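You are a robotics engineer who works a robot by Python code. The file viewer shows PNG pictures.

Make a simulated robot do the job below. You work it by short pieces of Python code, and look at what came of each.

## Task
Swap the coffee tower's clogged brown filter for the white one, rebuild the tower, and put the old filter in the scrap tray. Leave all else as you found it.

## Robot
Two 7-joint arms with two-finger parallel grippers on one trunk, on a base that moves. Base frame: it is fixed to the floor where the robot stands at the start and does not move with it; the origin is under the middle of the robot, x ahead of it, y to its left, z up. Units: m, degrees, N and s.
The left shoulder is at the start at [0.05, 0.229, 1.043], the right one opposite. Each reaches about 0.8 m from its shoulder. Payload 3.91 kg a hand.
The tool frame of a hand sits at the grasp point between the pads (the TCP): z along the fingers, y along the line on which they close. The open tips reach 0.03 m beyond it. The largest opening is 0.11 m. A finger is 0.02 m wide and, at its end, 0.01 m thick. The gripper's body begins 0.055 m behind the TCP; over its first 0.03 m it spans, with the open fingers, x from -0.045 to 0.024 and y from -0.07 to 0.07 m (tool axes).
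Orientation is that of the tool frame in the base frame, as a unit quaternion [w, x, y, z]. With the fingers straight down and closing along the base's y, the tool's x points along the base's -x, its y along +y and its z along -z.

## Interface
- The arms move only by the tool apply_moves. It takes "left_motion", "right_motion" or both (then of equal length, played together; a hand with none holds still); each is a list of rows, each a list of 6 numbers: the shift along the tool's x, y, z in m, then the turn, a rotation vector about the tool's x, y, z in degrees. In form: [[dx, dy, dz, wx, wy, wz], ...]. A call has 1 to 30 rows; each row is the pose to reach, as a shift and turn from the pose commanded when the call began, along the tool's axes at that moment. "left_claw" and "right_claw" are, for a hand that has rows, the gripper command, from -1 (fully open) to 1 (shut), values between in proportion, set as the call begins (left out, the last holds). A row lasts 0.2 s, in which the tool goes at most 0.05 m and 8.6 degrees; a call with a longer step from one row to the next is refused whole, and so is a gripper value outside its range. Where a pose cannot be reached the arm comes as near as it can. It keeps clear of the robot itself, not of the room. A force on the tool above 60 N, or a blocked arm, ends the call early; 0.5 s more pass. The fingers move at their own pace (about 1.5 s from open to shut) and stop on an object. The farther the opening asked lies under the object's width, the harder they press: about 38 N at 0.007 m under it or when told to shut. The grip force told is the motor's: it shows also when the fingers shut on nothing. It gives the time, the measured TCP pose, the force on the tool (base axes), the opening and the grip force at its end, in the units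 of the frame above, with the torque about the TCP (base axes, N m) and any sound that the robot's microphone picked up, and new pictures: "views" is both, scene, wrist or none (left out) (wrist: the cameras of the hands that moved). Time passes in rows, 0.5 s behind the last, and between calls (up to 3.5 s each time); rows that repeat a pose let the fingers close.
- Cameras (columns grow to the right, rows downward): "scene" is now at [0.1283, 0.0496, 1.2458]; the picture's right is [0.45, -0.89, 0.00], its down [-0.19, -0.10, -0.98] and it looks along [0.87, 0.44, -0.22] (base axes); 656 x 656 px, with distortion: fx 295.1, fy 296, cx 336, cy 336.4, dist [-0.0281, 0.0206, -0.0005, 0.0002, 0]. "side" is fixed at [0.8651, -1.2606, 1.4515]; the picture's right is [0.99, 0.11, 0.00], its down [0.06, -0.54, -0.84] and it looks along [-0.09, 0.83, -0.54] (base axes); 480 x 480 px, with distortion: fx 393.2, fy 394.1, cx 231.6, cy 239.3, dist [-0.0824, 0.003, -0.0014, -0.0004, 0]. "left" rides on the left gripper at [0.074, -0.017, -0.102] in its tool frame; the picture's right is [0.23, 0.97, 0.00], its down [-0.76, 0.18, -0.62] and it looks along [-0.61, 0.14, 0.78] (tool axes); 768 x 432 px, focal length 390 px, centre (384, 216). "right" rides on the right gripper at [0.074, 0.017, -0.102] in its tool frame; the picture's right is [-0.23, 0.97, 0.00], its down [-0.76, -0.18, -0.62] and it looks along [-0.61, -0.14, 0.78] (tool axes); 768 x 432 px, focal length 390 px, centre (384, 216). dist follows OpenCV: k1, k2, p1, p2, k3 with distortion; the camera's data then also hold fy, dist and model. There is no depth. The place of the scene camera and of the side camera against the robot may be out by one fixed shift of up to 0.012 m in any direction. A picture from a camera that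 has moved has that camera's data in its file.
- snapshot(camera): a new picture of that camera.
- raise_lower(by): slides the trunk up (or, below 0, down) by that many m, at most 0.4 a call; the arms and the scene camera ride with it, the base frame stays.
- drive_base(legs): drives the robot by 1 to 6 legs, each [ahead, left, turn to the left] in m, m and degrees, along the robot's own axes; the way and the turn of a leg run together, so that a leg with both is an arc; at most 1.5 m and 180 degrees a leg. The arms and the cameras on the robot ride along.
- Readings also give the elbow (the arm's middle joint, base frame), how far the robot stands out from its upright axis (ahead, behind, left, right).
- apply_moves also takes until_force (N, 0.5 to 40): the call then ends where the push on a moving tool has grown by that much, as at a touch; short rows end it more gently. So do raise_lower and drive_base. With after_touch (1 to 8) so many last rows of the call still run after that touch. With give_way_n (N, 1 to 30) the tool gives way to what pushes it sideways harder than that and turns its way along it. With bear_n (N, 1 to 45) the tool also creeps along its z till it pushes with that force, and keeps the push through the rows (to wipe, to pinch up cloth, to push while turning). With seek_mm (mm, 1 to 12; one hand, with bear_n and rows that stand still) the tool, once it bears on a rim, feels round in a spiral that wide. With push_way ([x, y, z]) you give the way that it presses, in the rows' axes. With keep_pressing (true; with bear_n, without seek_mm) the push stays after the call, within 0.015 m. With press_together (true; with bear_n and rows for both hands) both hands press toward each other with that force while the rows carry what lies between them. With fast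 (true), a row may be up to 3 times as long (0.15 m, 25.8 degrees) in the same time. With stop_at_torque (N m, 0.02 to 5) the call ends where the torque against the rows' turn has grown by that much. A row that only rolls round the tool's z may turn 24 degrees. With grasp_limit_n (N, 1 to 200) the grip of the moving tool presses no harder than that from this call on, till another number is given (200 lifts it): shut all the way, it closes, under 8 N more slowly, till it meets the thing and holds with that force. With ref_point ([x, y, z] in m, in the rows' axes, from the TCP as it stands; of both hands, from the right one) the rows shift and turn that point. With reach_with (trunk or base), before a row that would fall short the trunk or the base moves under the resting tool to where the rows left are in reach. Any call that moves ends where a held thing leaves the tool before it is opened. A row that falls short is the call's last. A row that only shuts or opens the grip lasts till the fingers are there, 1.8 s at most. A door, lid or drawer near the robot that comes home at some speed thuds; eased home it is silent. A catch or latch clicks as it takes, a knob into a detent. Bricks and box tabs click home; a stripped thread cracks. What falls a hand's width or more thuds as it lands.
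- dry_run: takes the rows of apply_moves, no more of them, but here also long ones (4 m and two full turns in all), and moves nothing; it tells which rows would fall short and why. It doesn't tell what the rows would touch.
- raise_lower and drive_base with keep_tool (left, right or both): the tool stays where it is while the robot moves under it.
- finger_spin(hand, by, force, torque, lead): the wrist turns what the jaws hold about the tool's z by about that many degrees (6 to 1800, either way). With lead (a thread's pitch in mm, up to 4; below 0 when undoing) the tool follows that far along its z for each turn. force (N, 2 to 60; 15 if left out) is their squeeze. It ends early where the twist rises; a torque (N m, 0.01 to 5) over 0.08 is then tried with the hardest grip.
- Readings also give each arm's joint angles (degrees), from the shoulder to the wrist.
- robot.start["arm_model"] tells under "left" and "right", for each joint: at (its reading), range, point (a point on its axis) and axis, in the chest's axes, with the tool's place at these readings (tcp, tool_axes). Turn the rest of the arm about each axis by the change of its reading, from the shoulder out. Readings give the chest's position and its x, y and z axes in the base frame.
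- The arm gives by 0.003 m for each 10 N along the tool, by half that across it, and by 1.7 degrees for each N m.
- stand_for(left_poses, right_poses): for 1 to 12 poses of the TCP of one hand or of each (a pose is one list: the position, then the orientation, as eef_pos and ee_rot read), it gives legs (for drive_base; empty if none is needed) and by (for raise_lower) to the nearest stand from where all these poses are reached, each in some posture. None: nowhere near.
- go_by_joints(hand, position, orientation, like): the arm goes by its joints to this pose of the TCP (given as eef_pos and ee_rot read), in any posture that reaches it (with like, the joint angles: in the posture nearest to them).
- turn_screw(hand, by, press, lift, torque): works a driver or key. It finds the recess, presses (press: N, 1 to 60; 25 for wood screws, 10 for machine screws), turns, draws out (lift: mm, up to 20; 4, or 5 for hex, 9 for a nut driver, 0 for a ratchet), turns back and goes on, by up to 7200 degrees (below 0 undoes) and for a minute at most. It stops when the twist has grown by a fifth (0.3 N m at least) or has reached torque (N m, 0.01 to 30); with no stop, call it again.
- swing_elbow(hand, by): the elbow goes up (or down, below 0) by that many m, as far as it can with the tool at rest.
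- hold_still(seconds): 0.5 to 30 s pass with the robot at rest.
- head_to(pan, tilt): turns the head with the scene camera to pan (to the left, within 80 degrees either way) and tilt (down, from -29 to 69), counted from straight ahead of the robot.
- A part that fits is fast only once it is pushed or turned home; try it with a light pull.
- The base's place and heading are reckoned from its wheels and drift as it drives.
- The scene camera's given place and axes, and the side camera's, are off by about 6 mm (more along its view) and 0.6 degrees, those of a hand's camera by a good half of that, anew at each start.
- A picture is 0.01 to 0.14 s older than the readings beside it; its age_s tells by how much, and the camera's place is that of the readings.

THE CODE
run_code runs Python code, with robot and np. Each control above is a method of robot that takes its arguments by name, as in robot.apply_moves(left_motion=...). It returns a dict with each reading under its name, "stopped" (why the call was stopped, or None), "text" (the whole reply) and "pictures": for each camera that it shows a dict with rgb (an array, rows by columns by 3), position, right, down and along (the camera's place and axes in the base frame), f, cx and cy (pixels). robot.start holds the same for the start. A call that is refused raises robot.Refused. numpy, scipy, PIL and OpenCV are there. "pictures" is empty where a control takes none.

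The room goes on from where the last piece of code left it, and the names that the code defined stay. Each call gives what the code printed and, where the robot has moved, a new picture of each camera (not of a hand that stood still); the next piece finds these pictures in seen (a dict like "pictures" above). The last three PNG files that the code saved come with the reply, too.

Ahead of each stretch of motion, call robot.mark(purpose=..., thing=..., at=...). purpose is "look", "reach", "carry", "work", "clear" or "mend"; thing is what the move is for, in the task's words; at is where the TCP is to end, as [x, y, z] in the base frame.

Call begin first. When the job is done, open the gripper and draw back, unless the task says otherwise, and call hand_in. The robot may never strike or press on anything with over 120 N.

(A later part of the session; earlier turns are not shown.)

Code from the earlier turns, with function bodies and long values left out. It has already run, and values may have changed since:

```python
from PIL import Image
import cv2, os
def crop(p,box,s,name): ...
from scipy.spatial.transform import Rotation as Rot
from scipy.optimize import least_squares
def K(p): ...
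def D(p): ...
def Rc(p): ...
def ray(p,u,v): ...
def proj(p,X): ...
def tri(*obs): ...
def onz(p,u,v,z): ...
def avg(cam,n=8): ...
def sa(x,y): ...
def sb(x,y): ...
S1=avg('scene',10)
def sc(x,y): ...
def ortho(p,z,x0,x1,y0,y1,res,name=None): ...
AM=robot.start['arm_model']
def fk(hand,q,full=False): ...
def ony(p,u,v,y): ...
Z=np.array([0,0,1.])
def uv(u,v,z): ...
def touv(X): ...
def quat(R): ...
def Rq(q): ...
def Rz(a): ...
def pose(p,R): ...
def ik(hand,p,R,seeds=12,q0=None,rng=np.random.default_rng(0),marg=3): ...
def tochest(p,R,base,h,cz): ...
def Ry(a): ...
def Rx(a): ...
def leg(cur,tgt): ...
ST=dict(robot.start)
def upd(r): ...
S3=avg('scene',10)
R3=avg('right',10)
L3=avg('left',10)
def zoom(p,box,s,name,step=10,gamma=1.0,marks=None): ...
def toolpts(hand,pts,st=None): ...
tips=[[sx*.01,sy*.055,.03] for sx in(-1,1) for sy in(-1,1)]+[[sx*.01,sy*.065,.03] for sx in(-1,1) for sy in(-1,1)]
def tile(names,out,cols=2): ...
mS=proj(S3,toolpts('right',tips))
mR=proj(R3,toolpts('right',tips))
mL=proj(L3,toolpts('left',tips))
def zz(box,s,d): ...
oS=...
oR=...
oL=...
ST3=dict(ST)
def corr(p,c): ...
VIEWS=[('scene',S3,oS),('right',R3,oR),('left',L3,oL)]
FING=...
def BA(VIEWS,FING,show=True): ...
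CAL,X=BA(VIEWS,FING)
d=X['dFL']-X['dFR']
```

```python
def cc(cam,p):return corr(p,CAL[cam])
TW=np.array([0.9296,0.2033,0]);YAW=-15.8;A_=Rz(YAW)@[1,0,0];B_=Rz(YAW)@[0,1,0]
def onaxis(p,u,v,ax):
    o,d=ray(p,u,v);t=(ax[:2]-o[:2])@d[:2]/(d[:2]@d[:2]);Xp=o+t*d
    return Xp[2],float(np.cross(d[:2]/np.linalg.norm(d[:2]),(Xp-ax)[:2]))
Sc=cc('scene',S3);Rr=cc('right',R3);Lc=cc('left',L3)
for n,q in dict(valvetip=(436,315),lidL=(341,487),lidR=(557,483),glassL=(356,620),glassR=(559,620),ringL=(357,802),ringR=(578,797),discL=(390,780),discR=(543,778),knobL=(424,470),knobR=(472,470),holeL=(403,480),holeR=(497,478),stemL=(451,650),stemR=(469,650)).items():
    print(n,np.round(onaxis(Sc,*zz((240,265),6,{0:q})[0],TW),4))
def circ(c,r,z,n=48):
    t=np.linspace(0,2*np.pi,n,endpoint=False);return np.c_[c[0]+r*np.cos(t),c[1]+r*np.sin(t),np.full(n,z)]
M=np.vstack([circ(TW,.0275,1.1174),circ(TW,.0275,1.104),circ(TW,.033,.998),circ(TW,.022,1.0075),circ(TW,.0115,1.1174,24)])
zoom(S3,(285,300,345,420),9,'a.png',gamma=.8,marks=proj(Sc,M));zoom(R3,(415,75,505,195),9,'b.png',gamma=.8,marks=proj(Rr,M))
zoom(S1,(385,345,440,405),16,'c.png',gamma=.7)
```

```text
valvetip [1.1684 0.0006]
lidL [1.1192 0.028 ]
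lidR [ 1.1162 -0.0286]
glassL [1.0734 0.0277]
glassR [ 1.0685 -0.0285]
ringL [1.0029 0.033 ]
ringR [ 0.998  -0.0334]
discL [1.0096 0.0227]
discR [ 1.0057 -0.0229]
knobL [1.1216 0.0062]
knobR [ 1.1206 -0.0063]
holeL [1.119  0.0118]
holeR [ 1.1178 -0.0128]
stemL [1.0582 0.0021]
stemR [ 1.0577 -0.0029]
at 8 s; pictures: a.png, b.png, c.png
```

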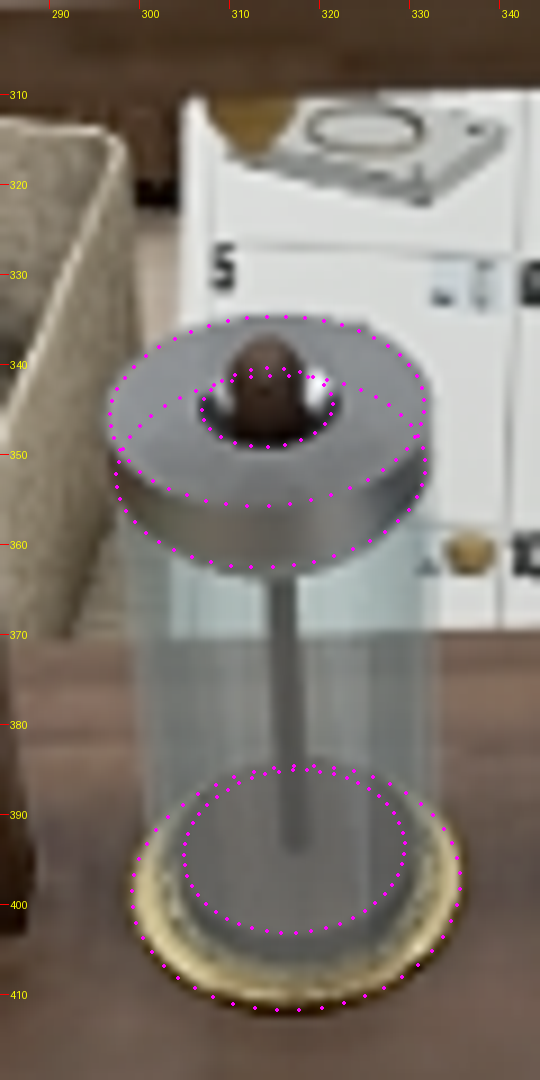

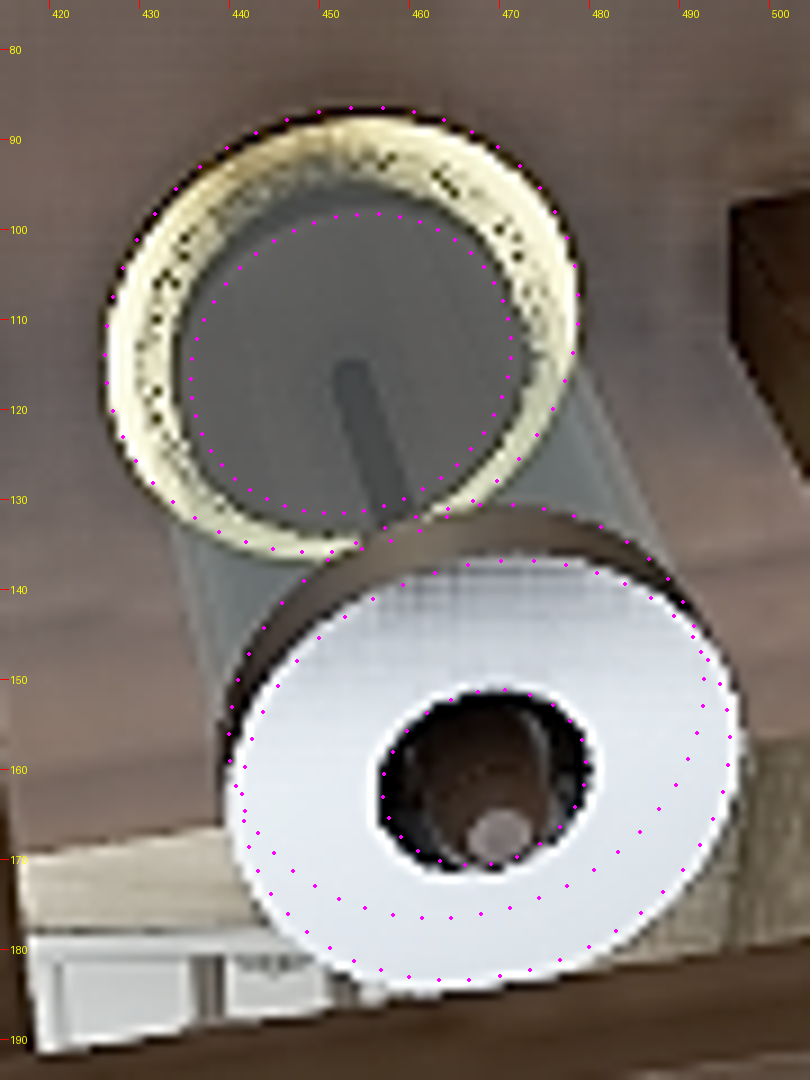

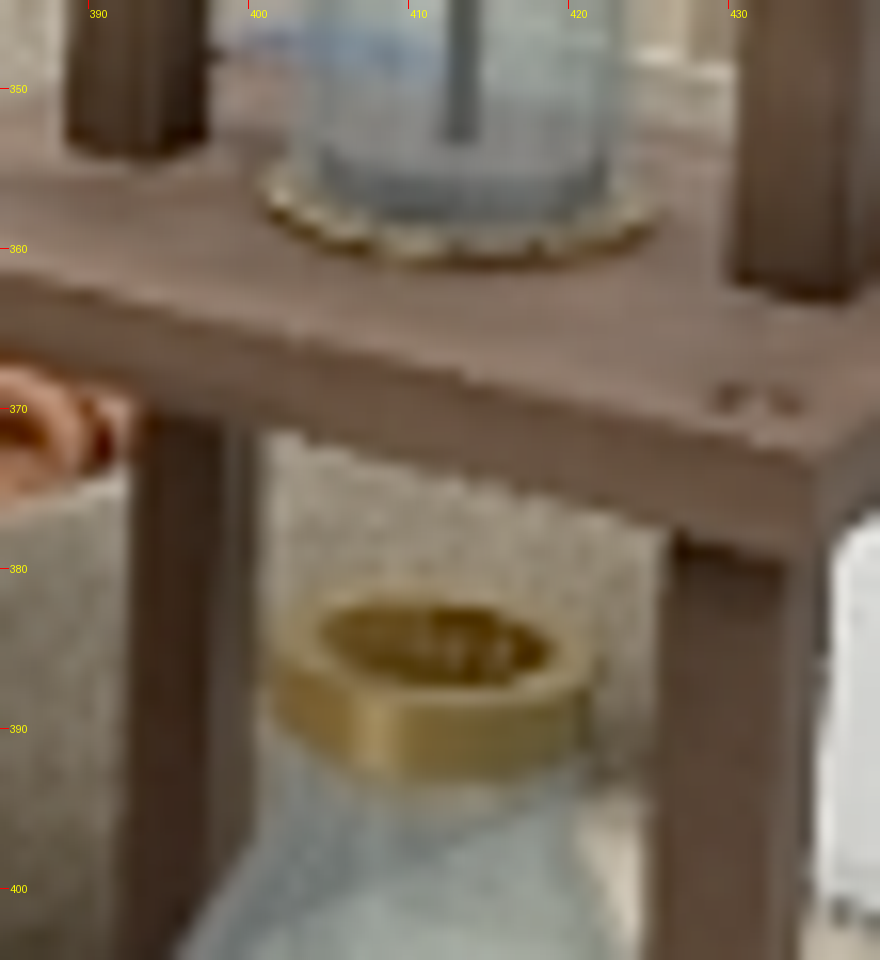

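```python
def chest():return np.array(ST['chest position']),np.array(ST['chest axes']).T
print(ST['chest axes'])
def chestR():return Rz(ST['robot x, y, heading'][2])
def toch(p,R):
    c=np.array(ST['chest position']);M=chestR();return M.T@(np.array(p)-c),M.T@R
def fkw(hand,q):
    p,R,pts=fk(hand,q,True);c=np.array(ST['chest position']);M=chestR();return c+M@p,M@R,c+pts@M.T
print(fkw('left',ST['left_joint angles'])[0],ST['left_eef_pos'])
RU=np.array([[0,0,1.],[0,-1,0],[1,0,0]])
def Rside(yaw,pitch=0,up=True):return Rz(yaw)@Ry(pitch)@RU@(np.eye(3) if up else Rz(180))
for up in(True,False):
  for pitch in(0,15):
    R=Rside(YAW,pitch,up);p=TW+1.06*Z-.012*R[:,2]
    for n,pp in(('grasp',p),('pre',p-.07*A_+.03*Z)):
        s=ik('left',*toch(pp,R),seeds=14)
        s.sort(key=lambda q:np.abs(q-ST['left_joint angles']).max())
        print(up,pitch,n)
        for q in s[:4]:print('   ',np.round(q),np.round(fk('left',q,True)[2][3],2))
```

```text
[[0.9728, -0.2316, 0.0], [0.2316, 0.9728, 0.0], [0.0, 0.0, 1.0]]
[0.8362 0.4851 1.4476] [0.8373, 0.4851, 1.4474]
True 0 grasp
    [  22.    7.  -59.  110.  -55.  -66. -116.] [ 0.17  0.25 -0.28]
    [  25.    9.  -62.  110.  -53.  -69. -114.] [ 0.19  0.26 -0.28]
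    [ 12.   1. -50. 110. 121.  56.  57.] [ 0.13  0.22 -0.3 ]
    [ 53.  16. -90. 110. 143.  90.  88.] [ 0.29  0.3  -0.18]
True 0 pre
    [   5.    1.  -55.  123.  -63.  -63. -130.] [ 0.09  0.22 -0.31]
    [  37.   14.  -80.  123.  -49.  -92. -111.] [ 0.23  0.29 -0.24]
    [ 113.  -17. -138.  123.   28. -112.  -25.] [0.32 0.13 0.1 ]
True 15 grasp
    [   2.  -19.  -36.  114.  -46.  -56. -156.] [ 0.08  0.12 -0.29]
    [   5.  -15.  -38.  114.  -46.  -60. -151.] [ 0.09  0.14 -0.29]
    [ 26.   4. -56. 114. 144.  79.  52.] [ 0.19  0.24 -0.27]
    [  36.   10.  -65.  114.  -30.  -85. -118.] [ 0.24  0.27 -0.24]
True 15 pre
    [ -4. -16. -46. 127. 128.  65.  23.] [ 0.04  0.13 -0.29]
    [  84.   10. -107.  127.    5. -112.  -72.] [ 0.36  0.27 -0.04]
    [ 101.    3. -119.  127. -159.  108.  128.] [0.36 0.23 0.05]
False 0 grasp
    [   7.   -4.  -45.  110.  119.   50. -127.] [ 0.1   0.19 -0.3 ]
    [ -0. -12. -38. 110. -64. -40.  45.] [ 0.07  0.15 -0.3 ]
    [  3.  -8. -41. 110. -63. -45.  49.] [ 0.08  0.17 -0.3 ]
    [ 107.  -13. -143.  110. -161.  101.  -29.] [0.34 0.15 0.07]
False 0 pre
    [  -3.   -6.  -49.  123.  114.   53. -136.] [ 0.04  0.18 -0.31]
    [ -5.  -7. -48. 123. -66. -51.  43.] [ 0.04  0.18 -0.31]
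    [ 46.  15. -87. 123. -44. -99.  76.] [ 0.27  0.29 -0.21]
False 15 grasp
    [  2. -20. -35. 114. -47. -55.  23.] [ 0.07  0.11 -0.29]
    [  2. -19. -35. 114. -47. -55.  24.] [ 0.08  0.12 -0.29]
    [ 103.    2. -127.  114. -161.   92.  -49.] [0.35 0.22 0.06]
    [  52.   15.  -80.  114.  161.   92. -102.] [ 0.29  0.29 -0.18]
False 15 pre
    [   2.  -11.  -49.  127.  130.   72. -151.] [ 0.07  0.16 -0.3 ]
    [  -8.  -20.  -45.  127.  127.   61. -160.] [ 0.03  0.11 -0.29]
    [  -8.  -20.  -45.  127.  127.   61. -160.] [ 0.02  0.11 -0.29]
    [  99.    4. -118.  127. -161.  108.  -54.] [0.36 0.23 0.04]
at 8 s; pictures: none, as the robot has not moved
```

```python
def rf(x,y,z):  # robot frame -> base frame
    c=np.array(ST['chest position']);return np.r_[c[:2],0]+chestR()@np.array([x,y,z])
def torf(p):
    c=np.array(ST['chest position']);return chestR().T@(np.array(p)-np.r_[c[:2],0])
HD=ST['robot x, y, heading'][2]
q0=np.array(ST['left_joint angles'])
for tgt,yaw in(((.40,.0,1.075),YAW),((.39,.08,1.10),HD-20),((.36,.2,1.15),HD-25)):
    R=Rside(yaw,5);p=rf(*tgt)
    q1=ik('left',*toch(p,R),seeds=1,q0=np.array([32,12,-75,120,-50,-80,-112.]))[0];print(tgt,np.round(q1))
    for t in np.linspace(0,1,11):
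        pp,RR,pts=fkw('left',q0+(q1-q0)*t);print('  ',round(t,1),np.round(torf(pp),3),np.round(chestR().T@RR[:,2],2),np.round(chestR().T@RR[:,0],2),'wrist',np.round(torf(pts[5]),2),'elb',np.round(torf(pts[3]),2))
print(torf(TW))
```

```text
(0.4, 0.0, 1.075) [  21.   12.  -69.  126.  -53.  -84. -121.]
   0.0 [0.34  0.241 1.448] [ 0. -0. -1.] [-1. -0. -0.] wrist [0.34 0.24 1.64] elb [0.12 0.39 1.5 ]
   0.1 [0.396 0.303 1.406] [ 0.21 -0.28 -0.94] [-0.96 -0.25 -0.14] wrist [0.36 0.36 1.58] elb [0.1  0.45 1.45]
   0.2 [0.444 0.36  1.351] [ 0.43 -0.46 -0.78] [-0.85 -0.51 -0.16] wrist [0.36 0.45 1.5 ] elb [0.08 0.5  1.4 ]
   0.3 [0.484 0.399 1.282] [ 0.62 -0.55 -0.57] [-0.7  -0.71 -0.08] wrist [0.37 0.5  1.39] elb [0.07 0.53 1.33]
   0.4 [0.514 0.41  1.205] [ 0.76 -0.54 -0.36] [-0.55 -0.83  0.09] wrist [0.37 0.51 1.27] elb [0.07 0.54 1.25]
   0.5 [0.534 0.386 1.131] [ 0.87 -0.47 -0.17] [-0.41 -0.86  0.3 ] wrist [0.37 0.47 1.16] elb [0.07 0.53 1.18]
   0.6 [0.542 0.329 1.073] [ 0.93 -0.36 -0.04] [-0.29 -0.8   0.52] wrist [0.36 0.4  1.08] elb [0.09 0.51 1.11]
   0.7 [0.534 0.249 1.037] [ 0.97 -0.24  0.03] [-0.19 -0.66  0.73] wrist [0.35 0.29 1.03] elb [0.1  0.47 1.05]
   0.8 [0.509 0.159 1.029] [ 0.99 -0.13  0.04] [-0.1  -0.46  0.88] wrist [0.32 0.18 1.02] elb [0.12 0.41 1.  ]
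   0.9 [0.464 0.072 1.044] [ 1.   -0.06 -0.  ] [-0.01 -0.23  0.97] wrist [0.27 0.08 1.04] elb [0.15 0.34 0.97]
   1.0 [0.4   0.    1.075] [ 1.   -0.04 -0.09] [ 0.09 -0.    1.  ] wrist [0.21 0.01 1.09] elb [0.17 0.27 0.96]
Traceback (most recent call last):
  File "code15", line 10, in <module>
    q1=ik('left',*toch(p,R),seeds=1,q0=np.array([32,12,-75,120,-50,-80,-112.]))[0];print(tgt,np.round(q1))
       ~~~~~~~~~~~~~~~~~~~~~~~~~~~~~~~~~~~~~~~~~~~~~~~~~~~~~~~~~~~~~~~~~~~~~~~~^^^
IndexError: list index out of range
at 8 s; pictures: none, as the robot has not moved
```

```python
def ikn(hand,p,R,qref,marg=3,w=None):
    rg=np.array(AM[hand]['range'],float);lo=rg[:,0]+marg;hi=rg[:,1]-marg;pc,Rc_=toch(p,R);qref=np.array(qref,float)
    def f(q):
        pp,RR=fk(hand,q);return np.r_[(pp-pc)*1000,Rot.from_matrix(RR@Rc_.T).as_rotvec()*200,(q-qref)*.004]
    r=least_squares(f,np.clip(qref,lo+.1,hi-.1),bounds=(lo,hi));return r.x,np.linalg.norm(r.fun[:6])
for tgt,yaw,pi in(((.42,.15,1.12),HD-25,5),((.40,.12,1.11),HD-25,5),((.40,.16,1.10),HD-30,10)):
    R=Rside(yaw,pi);p=rf(*tgt)
    q1,e=ikn('left',p,R,[30,25,-65,120,-50,-70,-112.]);print(tgt,np.round(q1),e)
    for t in np.linspace(.4,1,7):
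        pp,RR,pts=fkw('left',q0+(q1-q0)*t);print('  ',round(t,1),np.round(torf(pp),3),np.round(chestR().T@RR[:,2],2),np.round(chestR().T@RR[:,0],2),'wrist',np.round(torf(pts[5]),2),'elb',np.round(torf(pts[3]),2))
print(torf(TW))
print('basket',[np.round(torf(tri((Sc,*a),(Lc,*b))[0]),3) for a,b in [((42,501),(503,55))]])
```

```text
(0.42, 0.15, 1.12) [  10.   56.  -33.  141.  -11.  -37. -118.] 15.003310123900023
   0.4 [0.444 0.295 1.299] [ 0.44 -0.73 -0.52] [-0.82 -0.57  0.12] wrist [0.36 0.43 1.4 ] elb [0.08 0.52 1.35]
   0.5 [0.46  0.291 1.263] [ 0.55 -0.77 -0.32] [-0.72 -0.63  0.29] wrist [0.36 0.44 1.32] elb [0.07 0.53 1.3 ]
   0.6 [0.47  0.28  1.229] [ 0.65 -0.74 -0.15] [-0.6  -0.63  0.5 ] wrist [0.35 0.42 1.26] elb [0.07 0.54 1.25]
   0.7 [0.474 0.26  1.195] [ 0.74 -0.67 -0.03] [-0.46 -0.54  0.7 ] wrist [0.33 0.39 1.2 ] elb [0.07 0.54 1.2 ]
   0.8 [0.47  0.232 1.163] [ 0.82 -0.57  0.03] [-0.31 -0.4   0.87] wrist [0.31 0.34 1.16] elb [0.08 0.53 1.15]
   0.9 [0.457 0.194 1.135] [ 0.87 -0.49  0.01] [-0.13 -0.21  0.97] wrist [0.29 0.29 1.13] elb [0.09 0.51 1.11]
   1.0 [0.431 0.15  1.114] [ 0.89 -0.44 -0.06] [ 0.05 -0.03  1.  ] wrist [0.26 0.23 1.13] elb [0.1  0.48 1.07]
(0.4, 0.12, 1.11) [   1.   40.  -29.  141.  -11.  -37. -136.] 24.145853597770092
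   0.4 [0.445 0.301 1.275] [ 0.42 -0.79 -0.45] [-0.85 -0.51  0.1 ] wrist [0.37 0.45 1.36] elb [0.08 0.53 1.32]
   0.5 [0.459 0.294 1.234] [ 0.53 -0.81 -0.24] [-0.76 -0.58  0.28] wrist [0.36 0.45 1.28] elb [0.07 0.54 1.26]
   0.6 [0.468 0.278 1.196] [ 0.65 -0.76 -0.06] [-0.65 -0.59  0.48] wrist [0.34 0.42 1.21] elb [0.07 0.54 1.2 ]
   0.7 [0.469 0.252 1.16 ] [ 0.75 -0.66  0.06] [-0.51 -0.52  0.68] wrist [0.33 0.38 1.15] elb [0.06 0.52 1.14]
   0.8 [0.462 0.215 1.13 ] [ 0.83 -0.55  0.09] [-0.35 -0.38  0.86] wrist [0.3  0.32 1.11] elb [0.06 0.5  1.09]
   0.9 [0.445 0.17  1.109] [ 0.88 -0.47  0.05] [-0.17 -0.2   0.97] wrist [0.28 0.26 1.1 ] elb [0.07 0.46 1.04]
   1.0 [0.417 0.118 1.098] [ 0.89 -0.45 -0.03] [ 0.03 -0.01  1.  ] wrist [0.25 0.2  1.1 ] elb [0.07 0.42 1.  ]
(0.4, 0.16, 1.1) [  10.   69.  -37.  141.  -12.  -28. -108.] 19.48165971946619
   0.4 [0.435 0.292 1.289] [ 0.38 -0.68 -0.63] [-0.8  -0.58  0.15] wrist [0.36 0.42 1.41] elb [0.08 0.51 1.37]
   0.5 [0.448 0.288 1.251] [ 0.48 -0.75 -0.46] [-0.69 -0.65  0.33] wrist [0.36 0.43 1.34] elb [0.07 0.52 1.33]
   0.6 [0.456 0.276 1.213] [ 0.58 -0.76 -0.31] [-0.56 -0.64  0.53] wrist [0.35 0.42 1.27] elb [0.07 0.53 1.29]
   0.7 [0.458 0.258 1.178] [ 0.67 -0.72 -0.18] [-0.41 -0.57  0.72] wrist [0.33 0.39 1.21] elb [0.07 0.54 1.25]
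   0.8 [0.452 0.232 1.145] [ 0.75 -0.65 -0.11] [-0.24 -0.43  0.87] wrist [0.31 0.36 1.17] elb [0.07 0.54 1.2 ]
   0.9 [0.438 0.2   1.116] [ 0.8  -0.59 -0.1 ] [-0.06 -0.25  0.97] wrist [0.29 0.31 1.13] elb [0.08 0.53 1.16]
   1.0 [0.414 0.162 1.092] [ 0.83 -0.53 -0.14] [ 0.12 -0.07  0.99] wrist [0.26 0.26 1.12] elb [0.09 0.51 1.12]
[ 0.4962 -0.0117  0.    ]
basket [array([0.408, 0.455, 0.894])]
at 8 s; pictures: none, as the robot has not moved
```

```python
from scipy.spatial.transform import Slerp,RotationSpline
from scipy.interpolate import CubicSpline,PchipInterpolator
CMD={h:(np.array(ST[h+'_eef_pos']),Rq(ST[h+'_ee_rot'])) for h in('left','right')}
def rows_of(hand,poses,base=None):
    p0,R0=base or CMD[hand]
    return [[float(x) for x in np.r_[R0.T@(p-p0),np.degrees(Rot.from_matrix(R0.T@R).as_rotvec())]] for p,R in poses]
def spline(way,n=None,dl=.042,da=7.6,ease=True):
    ps=np.array([w[0] for w in way]);Rs=Rot.from_matrix(np.array([w[1] for w in way]))
    seg=np.maximum(np.linalg.norm(np.diff(ps,axis=0),axis=1)/dl,np.degrees((Rs[:-1].inv()*Rs[1:]).magnitude())/da);seg=np.maximum(seg,1e-3)
    t=np.r_[0,np.cumsum(seg)];P_=PchipInterpolator(t,ps);S_=Slerp(t,Rs)
    tt=np.linspace(0,t[-1],600);pp=P_(tt);rr=S_(tt)
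    c=np.r_[0,np.cumsum(np.maximum(np.linalg.norm(np.diff(pp,axis=0),axis=1)/dl,np.degrees((rr[:-1].inv()*rr[1:]).magnitude())/da)+1e-9)]
    L=c[-1];m=n or int(np.ceil(L+(1 if ease else 0)))
    w=np.ones(m)
    if ease and m>=3:w[0]=w[-1]=.5
    s=np.cumsum(w)/w.sum()*L;ti=np.clip(np.interp(s,c,tt),0,t[-1])
    return [(P_(x),S_(x).as_matrix()) for x in ti]
def track(hand,poses,q=None,every=3):
    q=np.array(ST[hand+'_joint angles'] if q is None else q,float)
    for i,(p,R) in enumerate(poses):
        q,e=ikn(hand,p,R,q,marg=0.5)
        if every and(i%every==0 or i==len(poses)-1):print(i,np.round(torf(p),3),np.round(q),round(e,1),'elb',np.round(torf(fkw(hand,q)[2][3]),2))
    return q
RG=Rside(YAW,5);PG=TW+1.060*Z-.012*RG[:,2];PRE=PG-.062*A_
q1,e=ikn('left',PRE,RG,[25,12,-69,124,-53,-82,-118.]);print(np.round(q1),e,torf(PRE))
way=[fkw('left',q0+(q1-q0)*t)[:2] for t in np.linspace(0,1,11)]
way[0]=CMD['left']
for i,dx in {6:-.02,7:-.045,8:-.065,9:-.045}.items():way[i]=(way[i][0]+dx*A_+(1.06-way[i][0][2])*Z*(i>6),way[i][1])
pl=spline(way);print(len(pl))
track('left',pl)
print(robot.dry_run(left_motion=rows_of('left',pl[:30]))['text'])
```

```text
[  24.   11.  -69.  121.  -51.  -82. -117.] 1.4116088047368819e-05 [ 0.4223 -0.0086  1.061 ]
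28
0 [0.349 0.25  1.443] [ -13.  143.   51.   81.  -36.  112. -142.] 0.0 elb [0.12 0.4  1.49]
3 [0.396 0.306 1.409] [ -13.  129.   47.   85.  -40.   97. -137.] 0.0 elb [0.11 0.46 1.44]
6 [0.442 0.362 1.361] [ -14.  114.   43.   88.  -46.   81. -133.] 0.0 elb [0.1  0.51 1.37]
9 [0.483 0.407 1.296] [ -18.   99.   39.   92.  -50.   62. -129.] 0.0 elb [0.08 0.53 1.3 ]
12 [0.517 0.424 1.214] [ -25.   90.   32.   97.  -44.   37. -131.] 0.0 elb [0.07 0.54 1.24]
15 [0.541 0.399 1.127] [ -65.   93.   51.  102.   10.   11. -171.] 13.4 elb [0.09 0.54 1.24]
18 [0.524 0.32  1.065] [-65. 114.  23. 113. -61. -50. -76.] 0.0 elb [0.18 0.51 1.28]
21 [0.479 0.208 1.06 ] [-65. 146.  15. 130. -30. -88. -63.] 13.5 elb [0.3  0.4  1.33]
24 [0.445 0.091 1.06 ] [-65. 146.  34. 139. -12. -82. -62.] 71.9 elb [0.3  0.39 1.34]
27 [ 0.422 -0.009  1.061] [-65. 146.  48. 141.   1. -71. -56.] 126.3 elb [0.3  0.39 1.34]
left hand would fall short: row 16, 17, 18, 19, 20, 21, 22, 23, 24, 25, 26, 27, 28 (row 16: joint 7 at its end (1 is at the shoulder); short by 0.017 m and 4.0 degrees; another posture of the arm reaches the last pose; with reach_with the robot looks for a place from which the rows are in reach)
at 8 s; pictures: scene, side
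```

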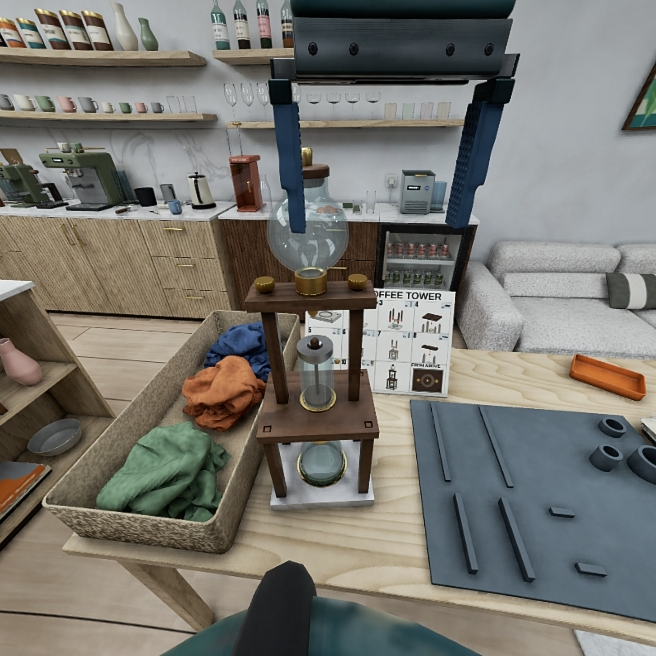

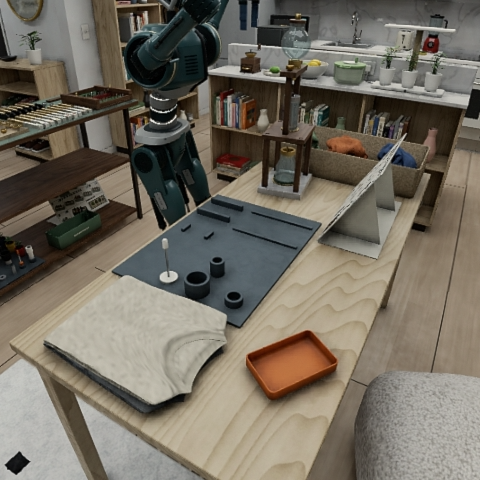

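```python
for tgt,yaw,pi,ref in(((.44,.20,1.07),HD+0,5,[5,25,-40,130,-45,-45,-130]),((.45,.22,1.07),HD+0,10,[5,25,-40,130,-45,-45,-130]),((.43,.17,1.065),HD+5,5,[15,20,-50,130,-50,-55,-125])):
    R=Rside(yaw,pi);p=rf(*tgt)
    q1,e=ikn('left',p,R,ref);print(tgt,np.round(q1),e)
    a=CMD['left'][0];d=(p-a)/np.linalg.norm(p-a)
    for t in np.linspace(.2,1,9):
        pp,RR,pts=fkw('left',q0+(q1-q0)*t);dev=np.linalg.norm((pp-a)-d*((pp-a)@d))
        print('  ',round(t,1),np.round(torf(pp),3),round(dev,2),np.round(chestR().T@RR[:,2],2),'wrist',np.round(torf(pts[5]),2),'elb',np.round(torf(pts[3]),2))
    track('left',spline([(p,R),(rf(.42,.09,1.062),RG),(PRE,RG),(PG,RG)]),q1,2)
```

```text
(0.44, 0.2, 1.07) [  -4.   34.  -26.  138.  -32.  -54. -125.] 0.0002007407597846556
   0.2 [0.42 0.3  1.36] 0.09 [ 0.27 -0.48 -0.83] wrist [0.37 0.39 1.52] elb [0.1  0.48 1.41]
   0.3 [0.451 0.319 1.313] 0.12 [ 0.42 -0.63 -0.65] wrist [0.37 0.44 1.44] elb [0.09 0.51 1.36]
   0.4 [0.474 0.328 1.266] 0.14 [ 0.56 -0.7  -0.44] wrist [0.37 0.46 1.35] elb [0.08 0.53 1.3 ]
   0.5 [0.49  0.328 1.221] 0.14 [ 0.69 -0.69 -0.23] wrist [0.36 0.46 1.26] elb [0.07 0.54 1.24]
   0.6 [0.497 0.318 1.18 ] 0.14 [ 0.8  -0.59 -0.05] wrist [0.34 0.43 1.19] elb [0.06 0.53 1.18]
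   0.7 [0.496 0.3   1.143] 0.12 [ 0.89 -0.44  0.07] wrist [0.33 0.38 1.13] elb [0.06 0.52 1.12]
   0.8 [0.486 0.273 1.111] 0.09 [ 0.96 -0.27  0.1 ] wrist [0.3  0.32 1.09] elb [0.05 0.49 1.07]
   0.9 [0.468 0.24  1.086] 0.05 [ 0.99 -0.11  0.04] wrist [0.28 0.26 1.08] elb [0.05 0.45 1.02]
   1.0 [0.44 0.2  1.07] 0.0 [ 1.    0.   -0.09] wrist [0.25 0.2  1.09] elb [0.05 0.4  0.98]
0 [0.435 0.181 1.068] [  -4.   31.  -29.  138.  -35.  -55. -126.] 0.0 elb [0.05 0.38 0.97]
2 [0.421 0.104 1.062] [  -1.   19.  -41.  135.  -46.  -59. -131.] 0.0 elb [0.06 0.32 0.94]
4 [0.42  0.025 1.061] [   2.    6.  -50.  126.  -56.  -62. -132.] 0.0 elb [0.07 0.24 0.93]
6 [ 0.465 -0.015  1.061] [   9.   -2.  -49.  114.  -55.  -60. -131.] 0.0 elb [0.11 0.2  0.94]
7 [ 0.484 -0.011  1.061] [  12.   -2.  -47.  112.  -53.  -59. -131.] 0.0 elb [0.13 0.2  0.94]
(0.45, 0.22, 1.07) [  -1.   39.  -23.  138.  -21.  -58. -127.] 0.00033729625223517015
   0.2 [0.417 0.288 1.371] 0.07 [ 0.28 -0.51 -0.82] wrist [0.36 0.38 1.53] elb [0.1  0.48 1.42]
   0.3 [0.448 0.305 1.334] 0.1 [ 0.42 -0.66 -0.62] wrist [0.37 0.43 1.45] elb [0.09 0.51 1.37]
   0.4 [0.474 0.316 1.297] 0.12 [ 0.57 -0.72 -0.39] wrist [0.37 0.45 1.37] elb [0.08 0.53 1.32]
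   0.5 [0.492 0.323 1.259] 0.13 [ 0.7  -0.69 -0.16] wrist [0.36 0.45 1.29] elb [0.07 0.54 1.26]
   0.6 [0.503 0.323 1.22 ] 0.13 [ 0.82 -0.57  0.01] wrist [0.35 0.43 1.22] elb [0.07 0.54 1.2 ]
   0.7 [0.505 0.314 1.178] 0.12 [ 0.91 -0.4   0.1 ] wrist [0.33 0.39 1.16] elb [0.06 0.52 1.14]
   0.8 [0.497 0.295 1.137] 0.1 [ 0.97 -0.22  0.09] wrist [0.31 0.34 1.12] elb [0.06 0.5  1.09]
   0.9 [0.479 0.263 1.1  ] 0.06 [ 1.   -0.08 -0.01] wrist [0.29 0.28 1.1 ] elb [0.06 0.46 1.04]
   1.0 [0.45 0.22 1.07] 0.0 [ 0.98  0.   -0.17] wrist [0.26 0.22 1.1 ] elb [0.06 0.42 1.  ]
0 [0.444 0.203 1.068] [  -1.   36.  -26.  139.  -25.  -59. -127.] 0.0 elb [0.06 0.41 0.99]
2 [0.425 0.131 1.063] [  -0.   24.  -38.  137.  -40.  -60. -129.] 0.0 elb [0.06 0.35 0.95]
4 [0.419 0.057 1.062] [   2.   12.  -48.  130.  -52.  -62. -131.] 0.0 elb [0.07 0.28 0.94]
6 [ 0.429 -0.014  1.061] [   6.    0.  -54.  119.  -59.  -64. -130.] 0.0 elb [0.09 0.21 0.93]
8 [ 0.484 -0.011  1.061] [  13.   -1.  -49.  112.  -52.  -60. -130.] 0.0 elb [0.13 0.21 0.94]
(0.43, 0.17, 1.065) [   2.   30.  -38.  137.  -44.  -65. -121.] 0.0001339067477497616
   0.2 [0.43  0.316 1.355] 0.11 [ 0.32 -0.46 -0.83] wrist [0.37 0.4  1.51] elb [0.1  0.48 1.41]
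   0.3 [0.464 0.341 1.301] 0.16 [ 0.49 -0.59 -0.65] wrist [0.37 0.45 1.42] elb [0.09 0.52 1.36]
   0.4 [0.489 0.351 1.246] 0.18 [ 0.64 -0.64 -0.44] wrist [0.37 0.47 1.33] elb [0.08 0.53 1.29]
   0.5 [0.504 0.347 1.194] 0.19 [ 0.76 -0.61 -0.23] wrist [0.36 0.46 1.24] elb [0.07 0.54 1.23]
   0.6 [0.509 0.328 1.149] 0.17 [ 0.86 -0.51 -0.06] wrist [0.35 0.42 1.16] elb [0.06 0.53 1.17]
   0.7 [0.505 0.298 1.112] 0.15 [ 0.93 -0.35  0.06] wrist [0.33 0.36 1.1 ] elb [0.06 0.51 1.11]
   0.8 [0.49  0.259 1.086] 0.11 [ 0.98 -0.18  0.09] wrist [0.3  0.29 1.07] elb [0.06 0.47 1.05]
   0.9 [0.465 0.215 1.071] 0.06 [ 1.   -0.02  0.04] wrist [0.28 0.22 1.06] elb [0.07 0.43 1.  ]
   1.0 [0.43  0.17  1.065] 0.0 [ 0.99  0.09 -0.09] wrist [0.24 0.15 1.08] elb [0.07 0.38 0.97]
0 [0.426 0.15  1.064] [   2.   28.  -41.  137.  -45.  -65. -122.] 0.0 elb [0.08 0.36 0.96]
2 [0.42  0.069 1.062] [   6.   18.  -51.  132.  -50.  -66. -126.] 0.0 elb [0.09 0.31 0.94]
4 [ 0.424 -0.011  1.061] [  10.    4.  -58.  120.  -57.  -69. -127.] 0.0 elb [0.11 0.23 0.94]
6 [ 0.484 -0.011  1.061] [  17.    2.  -52.  112.  -51.  -64. -126.] 0.0 elb [0.15 0.23 0.95]
at 8 s; pictures: none, as the robot has not moved
```

```python
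def rep(r,hands=('left','right')):
    s='t %.1f stopped=%s'%(r['time'],r['stopped'])
    for h in hands:
        s+='\n %s pos %s rf %s w %.4f grip %.1f F %s T %s q %s'%(h,np.array(r[h+'_eef_pos']),np.round(torf(r[h+'_eef_pos']),3),r[h+'_gripper_width'],r[h+'_grip_force'],r[h+'_ft_force'],r[h+'_torque'],np.round(r[h+'_joint angles']))
        s+='\n   err mm %s deg %s'%(np.round((np.array(r[h+'_eef_pos'])-CMD[h][0])*1000,1),np.round(np.degrees(Rot.from_matrix(Rq(r[h+'_ee_rot'])@CMD[h][1].T).as_rotvec()),2))
    known=('time','left_','right_','trunk','robot x','stands','chest','head pan')
    s+='\n chest %s '%r['chest position']+' | '.join(l for l in r['text'].split('\n') if not l.startswith(known))
    print(s)
R=Rside(HD,5);p=rf(.44,.20,1.07)
q1,e=ikn('left',p,R,[12,38,-35,138,-35,-65,-112]);print(np.round(q1),e)
for t in np.linspace(.2,1,5):print(np.round(torf(fkw('left',q0+(q1-q0)*t)[0]),3))
robot.mark(purpose='reach',thing='glass chamber with the brown filter',at=[float(x) for x in PG])
r=upd(robot.go_by_joints(hand='left',position=[float(x) for x in p],orientation=[float(x) for x in quat(R)],like=[float(x) for x in q1]))
CMD['left']=(p,R);rep(r)
pl=spline([(p,R),(rf(.42,.09,1.062),RG),(PRE,RG),(PG,RG)])
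print(robot.dry_run(left_motion=rows_of('left',pl))['text'])
```

```text
[   5.   45.  -37.  138.  -35.  -61. -112.] 8.069315988218529e-05
[0.424 0.301 1.364]
[0.482 0.333 1.273]
[0.507 0.324 1.185]
[0.493 0.276 1.114]
[0.44 0.2  1.07]
Traceback (most recent call last):
  File "code19", line 14, in <module>
    r=upd(robot.go_by_joints(hand='left',position=[float(x) for x in p],orientation=[float(x) for x in quat(R)],like=[float(x) for x in q1]))
          ~~~~~~~~~~~~~~~~~~^^^^^^^^^^^^^^^^^^^^^^^^^^^^^^^^^^^^^^^^^^^^^^^^^^^^^^^^^^^^^^^^^^^^^^^^^^^^^^^^^^^^^^^^^^^^^^^^^^^^^^^^^^^^^^^^
Refused: it found no way there; nothing moved
at 8 s; pictures: scene, side
```

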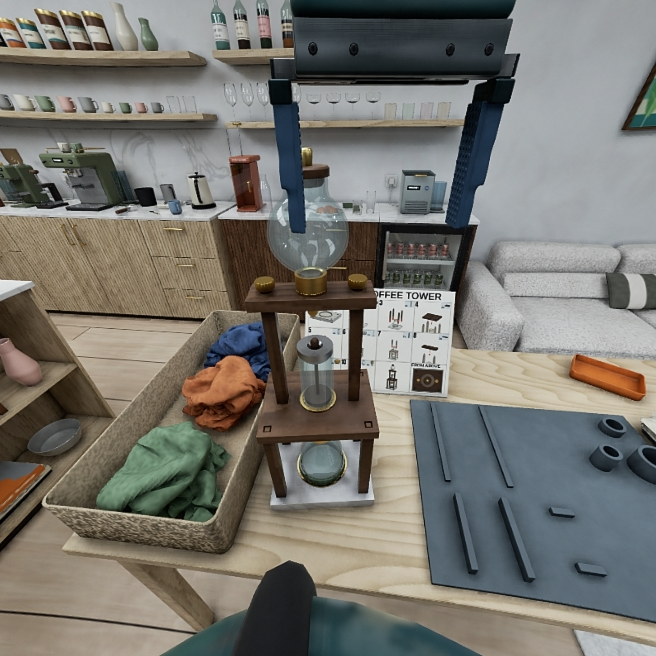

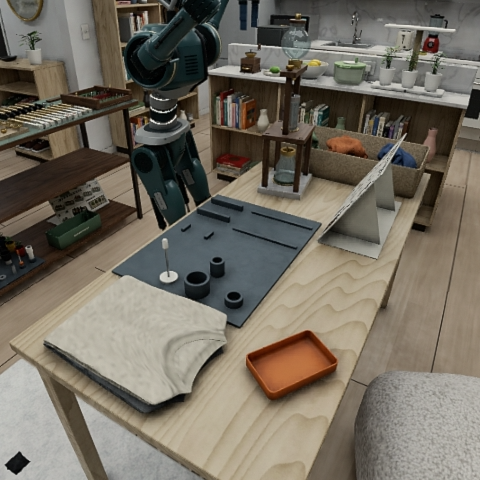

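```python
def dr(hand,way,**k):
    pl=spline([CMD[hand]]+way,n=min(30,len(spline([CMD[hand]]+way))));return robot.dry_run(**{hand+'_motion':rows_of(hand,pl)},**k)['text']
for tgt,yaw in(((.44,.20,1.07),HD),((.48,.22,1.07),HD),((.45,.25,1.03),HD+10),((.42,.09,1.06),YAW),(tuple(torf(PRE)),YAW),(tuple(torf(PG)),YAW),((.40,-.2,1.07),HD-55)):
    R=Rside(yaw,5);p=rf(*tgt)
    print(np.round(tgt,3),robot.stand_for(left_poses=[pose(p,R)])['text'].replace('\n',' '),'|',dr('left',[(p,R)])[-260:])
```

```text
[0.44 0.2  1.07] legs: [] by: 0.0 | fall short: row 18, 19, 20, 21, 22, 23, 24, 25 (row 18: joint 4 at its end (1 is at the shoulder); short by 0.008 m and 4.0 degrees; another posture of the arm reaches the last pose; with reach_with the robot looks for a place from which the rows are in reach)
[0.48 0.22 1.07] legs: [] by: 0.0 | left hand would fall short: row 24, 25 (row 24: the arm would meet the robot's body; short by 0.015 m and 7.0 degrees; another posture of the arm reaches the last pose; with reach_with the robot looks for a place from which the rows are in reach)
[0.45 0.25 1.03] legs: [] by: 0.0 |  14, 15, 16, 17, 18, 19, 20, 21, 22, 23, 24 (row 12: joint 2, 7 at its end (1 is at the shoulder); short by 0.005 m and 3.0 degrees; another posture of the arm reaches the last pose; with reach_with the robot looks for a place from which the rows are in reach)
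[0.42 0.09 1.06] legs: [] by: 0.0 | rt: row 16, 17, 18, 19, 20, 21, 22, 23, 24, 25 (row 16: joint 4 at its end (1 is at the shoulder); short by 0.017 m and 7.0 degrees; another posture of the arm reaches the last pose; with reach_with the robot looks for a place from which the rows are in reach)
[ 0.422 -0.009  1.061] legs: [] by: 0.0 |  15, 16, 17, 18, 19, 20, 21, 22, 23, 24, 25 (row 15: joint 2, 4 at its end (1 is at the shoulder); short by 0.004 m and 1.0 degrees; another posture of the arm reaches the last pose; with reach_with the robot looks for a place from which the rows are in reach)
[ 0.484 -0.011  1.061] legs: [] by: 0.0 | ould fall short: row 20, 21, 22, 23, 24, 25 (row 20: joint 1, 2 at its end (1 is at the shoulder); short by 0.013 m and 5.0 degrees; another posture of the arm reaches the last pose; with reach_with the robot looks for a place from which the rows are in reach)
[ 0.4  -0.2   1.07] legs: [] by: 0.0 | uld fall short: row 14, 15, 16, 17, 18, 19, 20 (row 14: joint 2 at its end (1 is at the shoulder); short by 0.026 m and 6.0 degrees; another posture of the arm reaches the last pose; with reach_with the robot looks for a place from which the rows are in reach)
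at 8 s; pictures: scene, side
```

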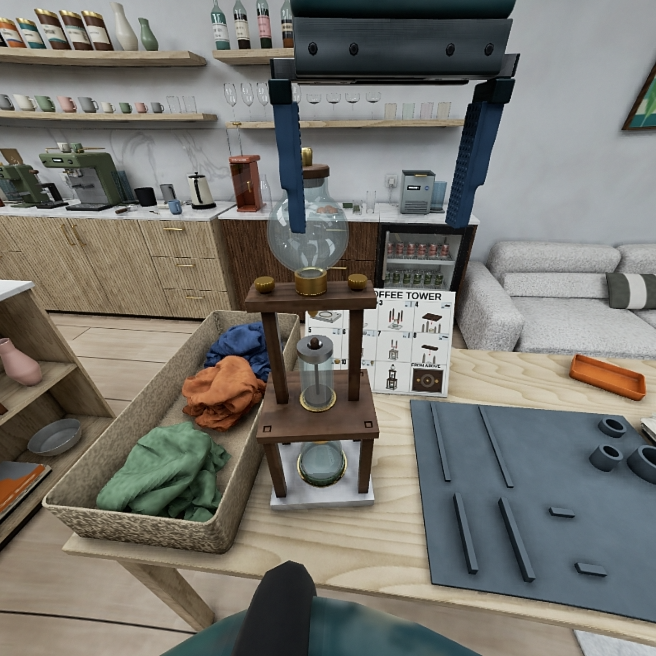

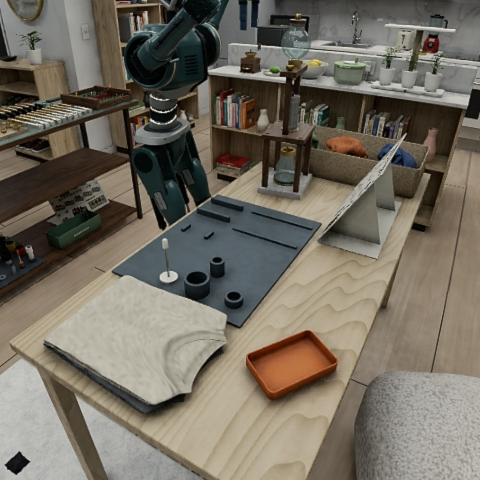

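```python
ok=False
for tgt,yaw,pi,ref in(((.47,.22,1.07),HD,5,[10,35,-35,130,-35,-55,-120]),((.47,.25,1.07),HD+10,5,[10,35,-35,130,-35,-55,-120]),((.50,.27,1.08),HD+5,5,[10,35,-30,125,-30,-50,-120])):
    R=Rside(yaw,pi);p=rf(*tgt)
    q1,e=ikn('left',p,R,ref);print(tgt,np.round(q1),round(e,3))
    path=[torf(fkw('left',q0+(q1-q0)*t)[0]) for t in np.linspace(0,1,11)];print(np.round(path[3::2],3))
    if min(x[1] for x in path)<.2:continue
    try:
        r=upd(robot.go_by_joints(hand='left',position=[float(x) for x in p],orientation=[float(x) for x in quat(R)],like=[float(x) for x in q1]));ok=True;break
    except robot.Refused as ex:print('refused',ex)
if ok:
    CMD['left']=(p,R);rep(r)
    pl=spline([(p,R),(rf(.425,.11,1.062),RG),(PRE,RG),(PG,RG)])
    print(robot.dry_run(left_motion=rows_of('left',pl))['text'])
```

```text
(0.47, 0.22, 1.07) [   4.   43.  -29.  133.  -29.  -54. -116.] 0.0
[[0.452 0.32  1.334]
 [0.499 0.341 1.252]
 [0.515 0.325 1.168]
 [0.495 0.265 1.096]]
t 13.2 stopped=None
 left pos [0.9584 0.4359 1.0683] rf [0.47  0.221 1.068] w 0.1101 grip 0.0 F [0.5, -0.6, -0.7] T [-0.02, -0.01, 0.0] q [ 39.  62. -72. 134. -31. -69. -87.]
   err mm [ 0.6  1.1 -1.7] deg [ 0.06 -0.03 -0.1 ]
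 right pos [0.7714 0.1857 1.3647] rf [ 0.346 -0.066  1.365] w 0.1100 grip 0.1 F [0.0, -0.1, -0.5] T [0.0, 0.0, 0.01] q [125.  22. -74.  90. -54. 115. -99.]
   err mm [ 0.   0.  -0.1] deg [0. 0. 0.]
 chest [0.4496, 0.3297, 1.2416] 
every row is in reach
at 13 s; pictures: scene, left, side
```

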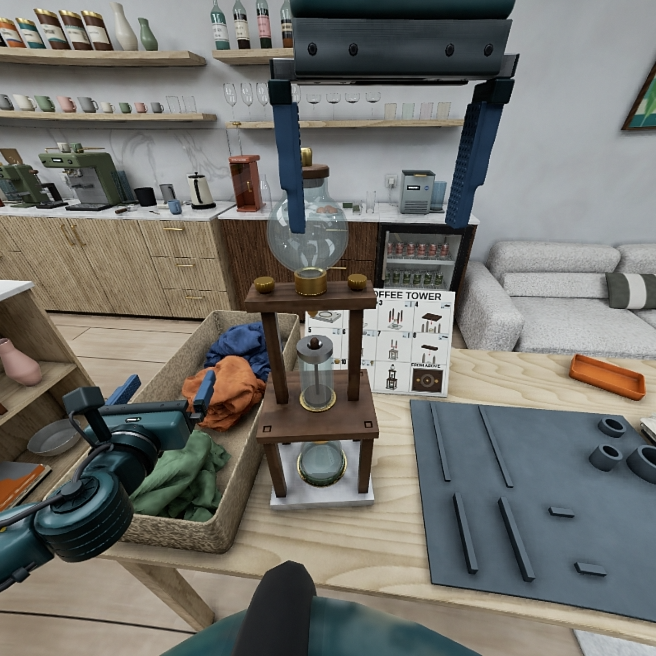

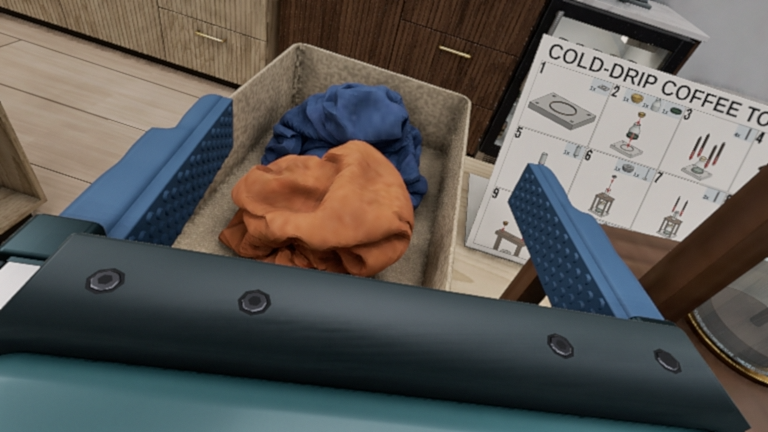

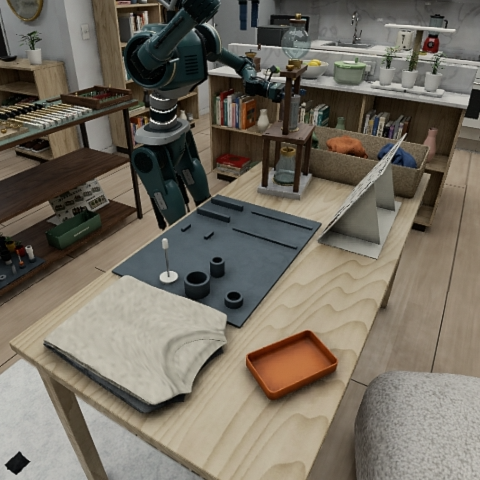

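```python
L4=avg('left',12);S4=avg('scene',6);ST4=dict(ST)
zoom(L4,(490,60,740,260),5,'a.png',step=20)
zoom(L4,(530,135,660,225),9,'b.png',step=20,gamma=1.4)
zoom(S4,(30,360,240,570),5,'c.png',step=20,gamma=.7)
RS=Rside(HD-55,5);PS=rf(.385,-.20,1.06)
pl=spline([CMD['left'],(rf(.425,.11,1.062),RG),(PRE,RG),(PG,RG),(PG+.034*Z,RG),(PG+.034*Z-.06*A_,RG),(rf(.39,-.08,1.09),Rside(HD-25,5)),(PS,RS)],n=30)
print(robot.dry_run(left_motion=rows_of('left',pl))['text'])
track('left',pl)
```

```text
every row is in reach
0 [0.464 0.21  1.069] [ 39.  60. -72. 134. -32. -71. -89.] 0.0 elb [0.16 0.49 1.11]
3 [0.434 0.146 1.063] [ 37.  48. -76. 136. -37. -81. -96.] 0.0 elb [0.19 0.45 1.07]
6 [0.422 0.076 1.062] [  38.   33.  -80.  132.  -41.  -89. -102.] 0.0 elb [0.22 0.38 1.03]
9 [0.421 0.005 1.061] [  39.   18.  -82.  123.  -43.  -93. -106.] 0.0 elb [0.24 0.31 1.01]
12 [ 0.478 -0.012  1.061] [  43.   15.  -78.  113.  -38.  -86. -104.] 0.0 elb [0.26 0.29 1.02]
15 [ 0.453 -0.009  1.095] [  44.   14.  -77.  120.  -36.  -92. -109.] 0.0 elb [0.26 0.29 1.02]
18 [ 0.406 -0.024  1.094] [  42.   15.  -82.  127.  -38.  -92. -111.] 0.0 elb [0.26 0.29 1.02]
21 [ 0.392 -0.072  1.091] [  44.   14.  -84.  126.  -33.  -81. -110.] 0.0 elb [0.26 0.29 1.02]
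24 [ 0.384 -0.119  1.083] [  47.   13.  -86.  122.  -28.  -68. -109.] 0.0 elb [0.27 0.28 1.03]
27 [ 0.382 -0.172  1.069] [  50.   11.  -88.  114.  -24.  -52. -107.] 0.0 elb [0.29 0.27 1.04]
29 [ 0.385 -0.2    1.06 ] [  52.    8.  -88.  108.  -22.  -43. -106.] 0.0 elb [0.29 0.25 1.05]
at 13 s; pictures: scene, side, a.png, b.png, c.png
```

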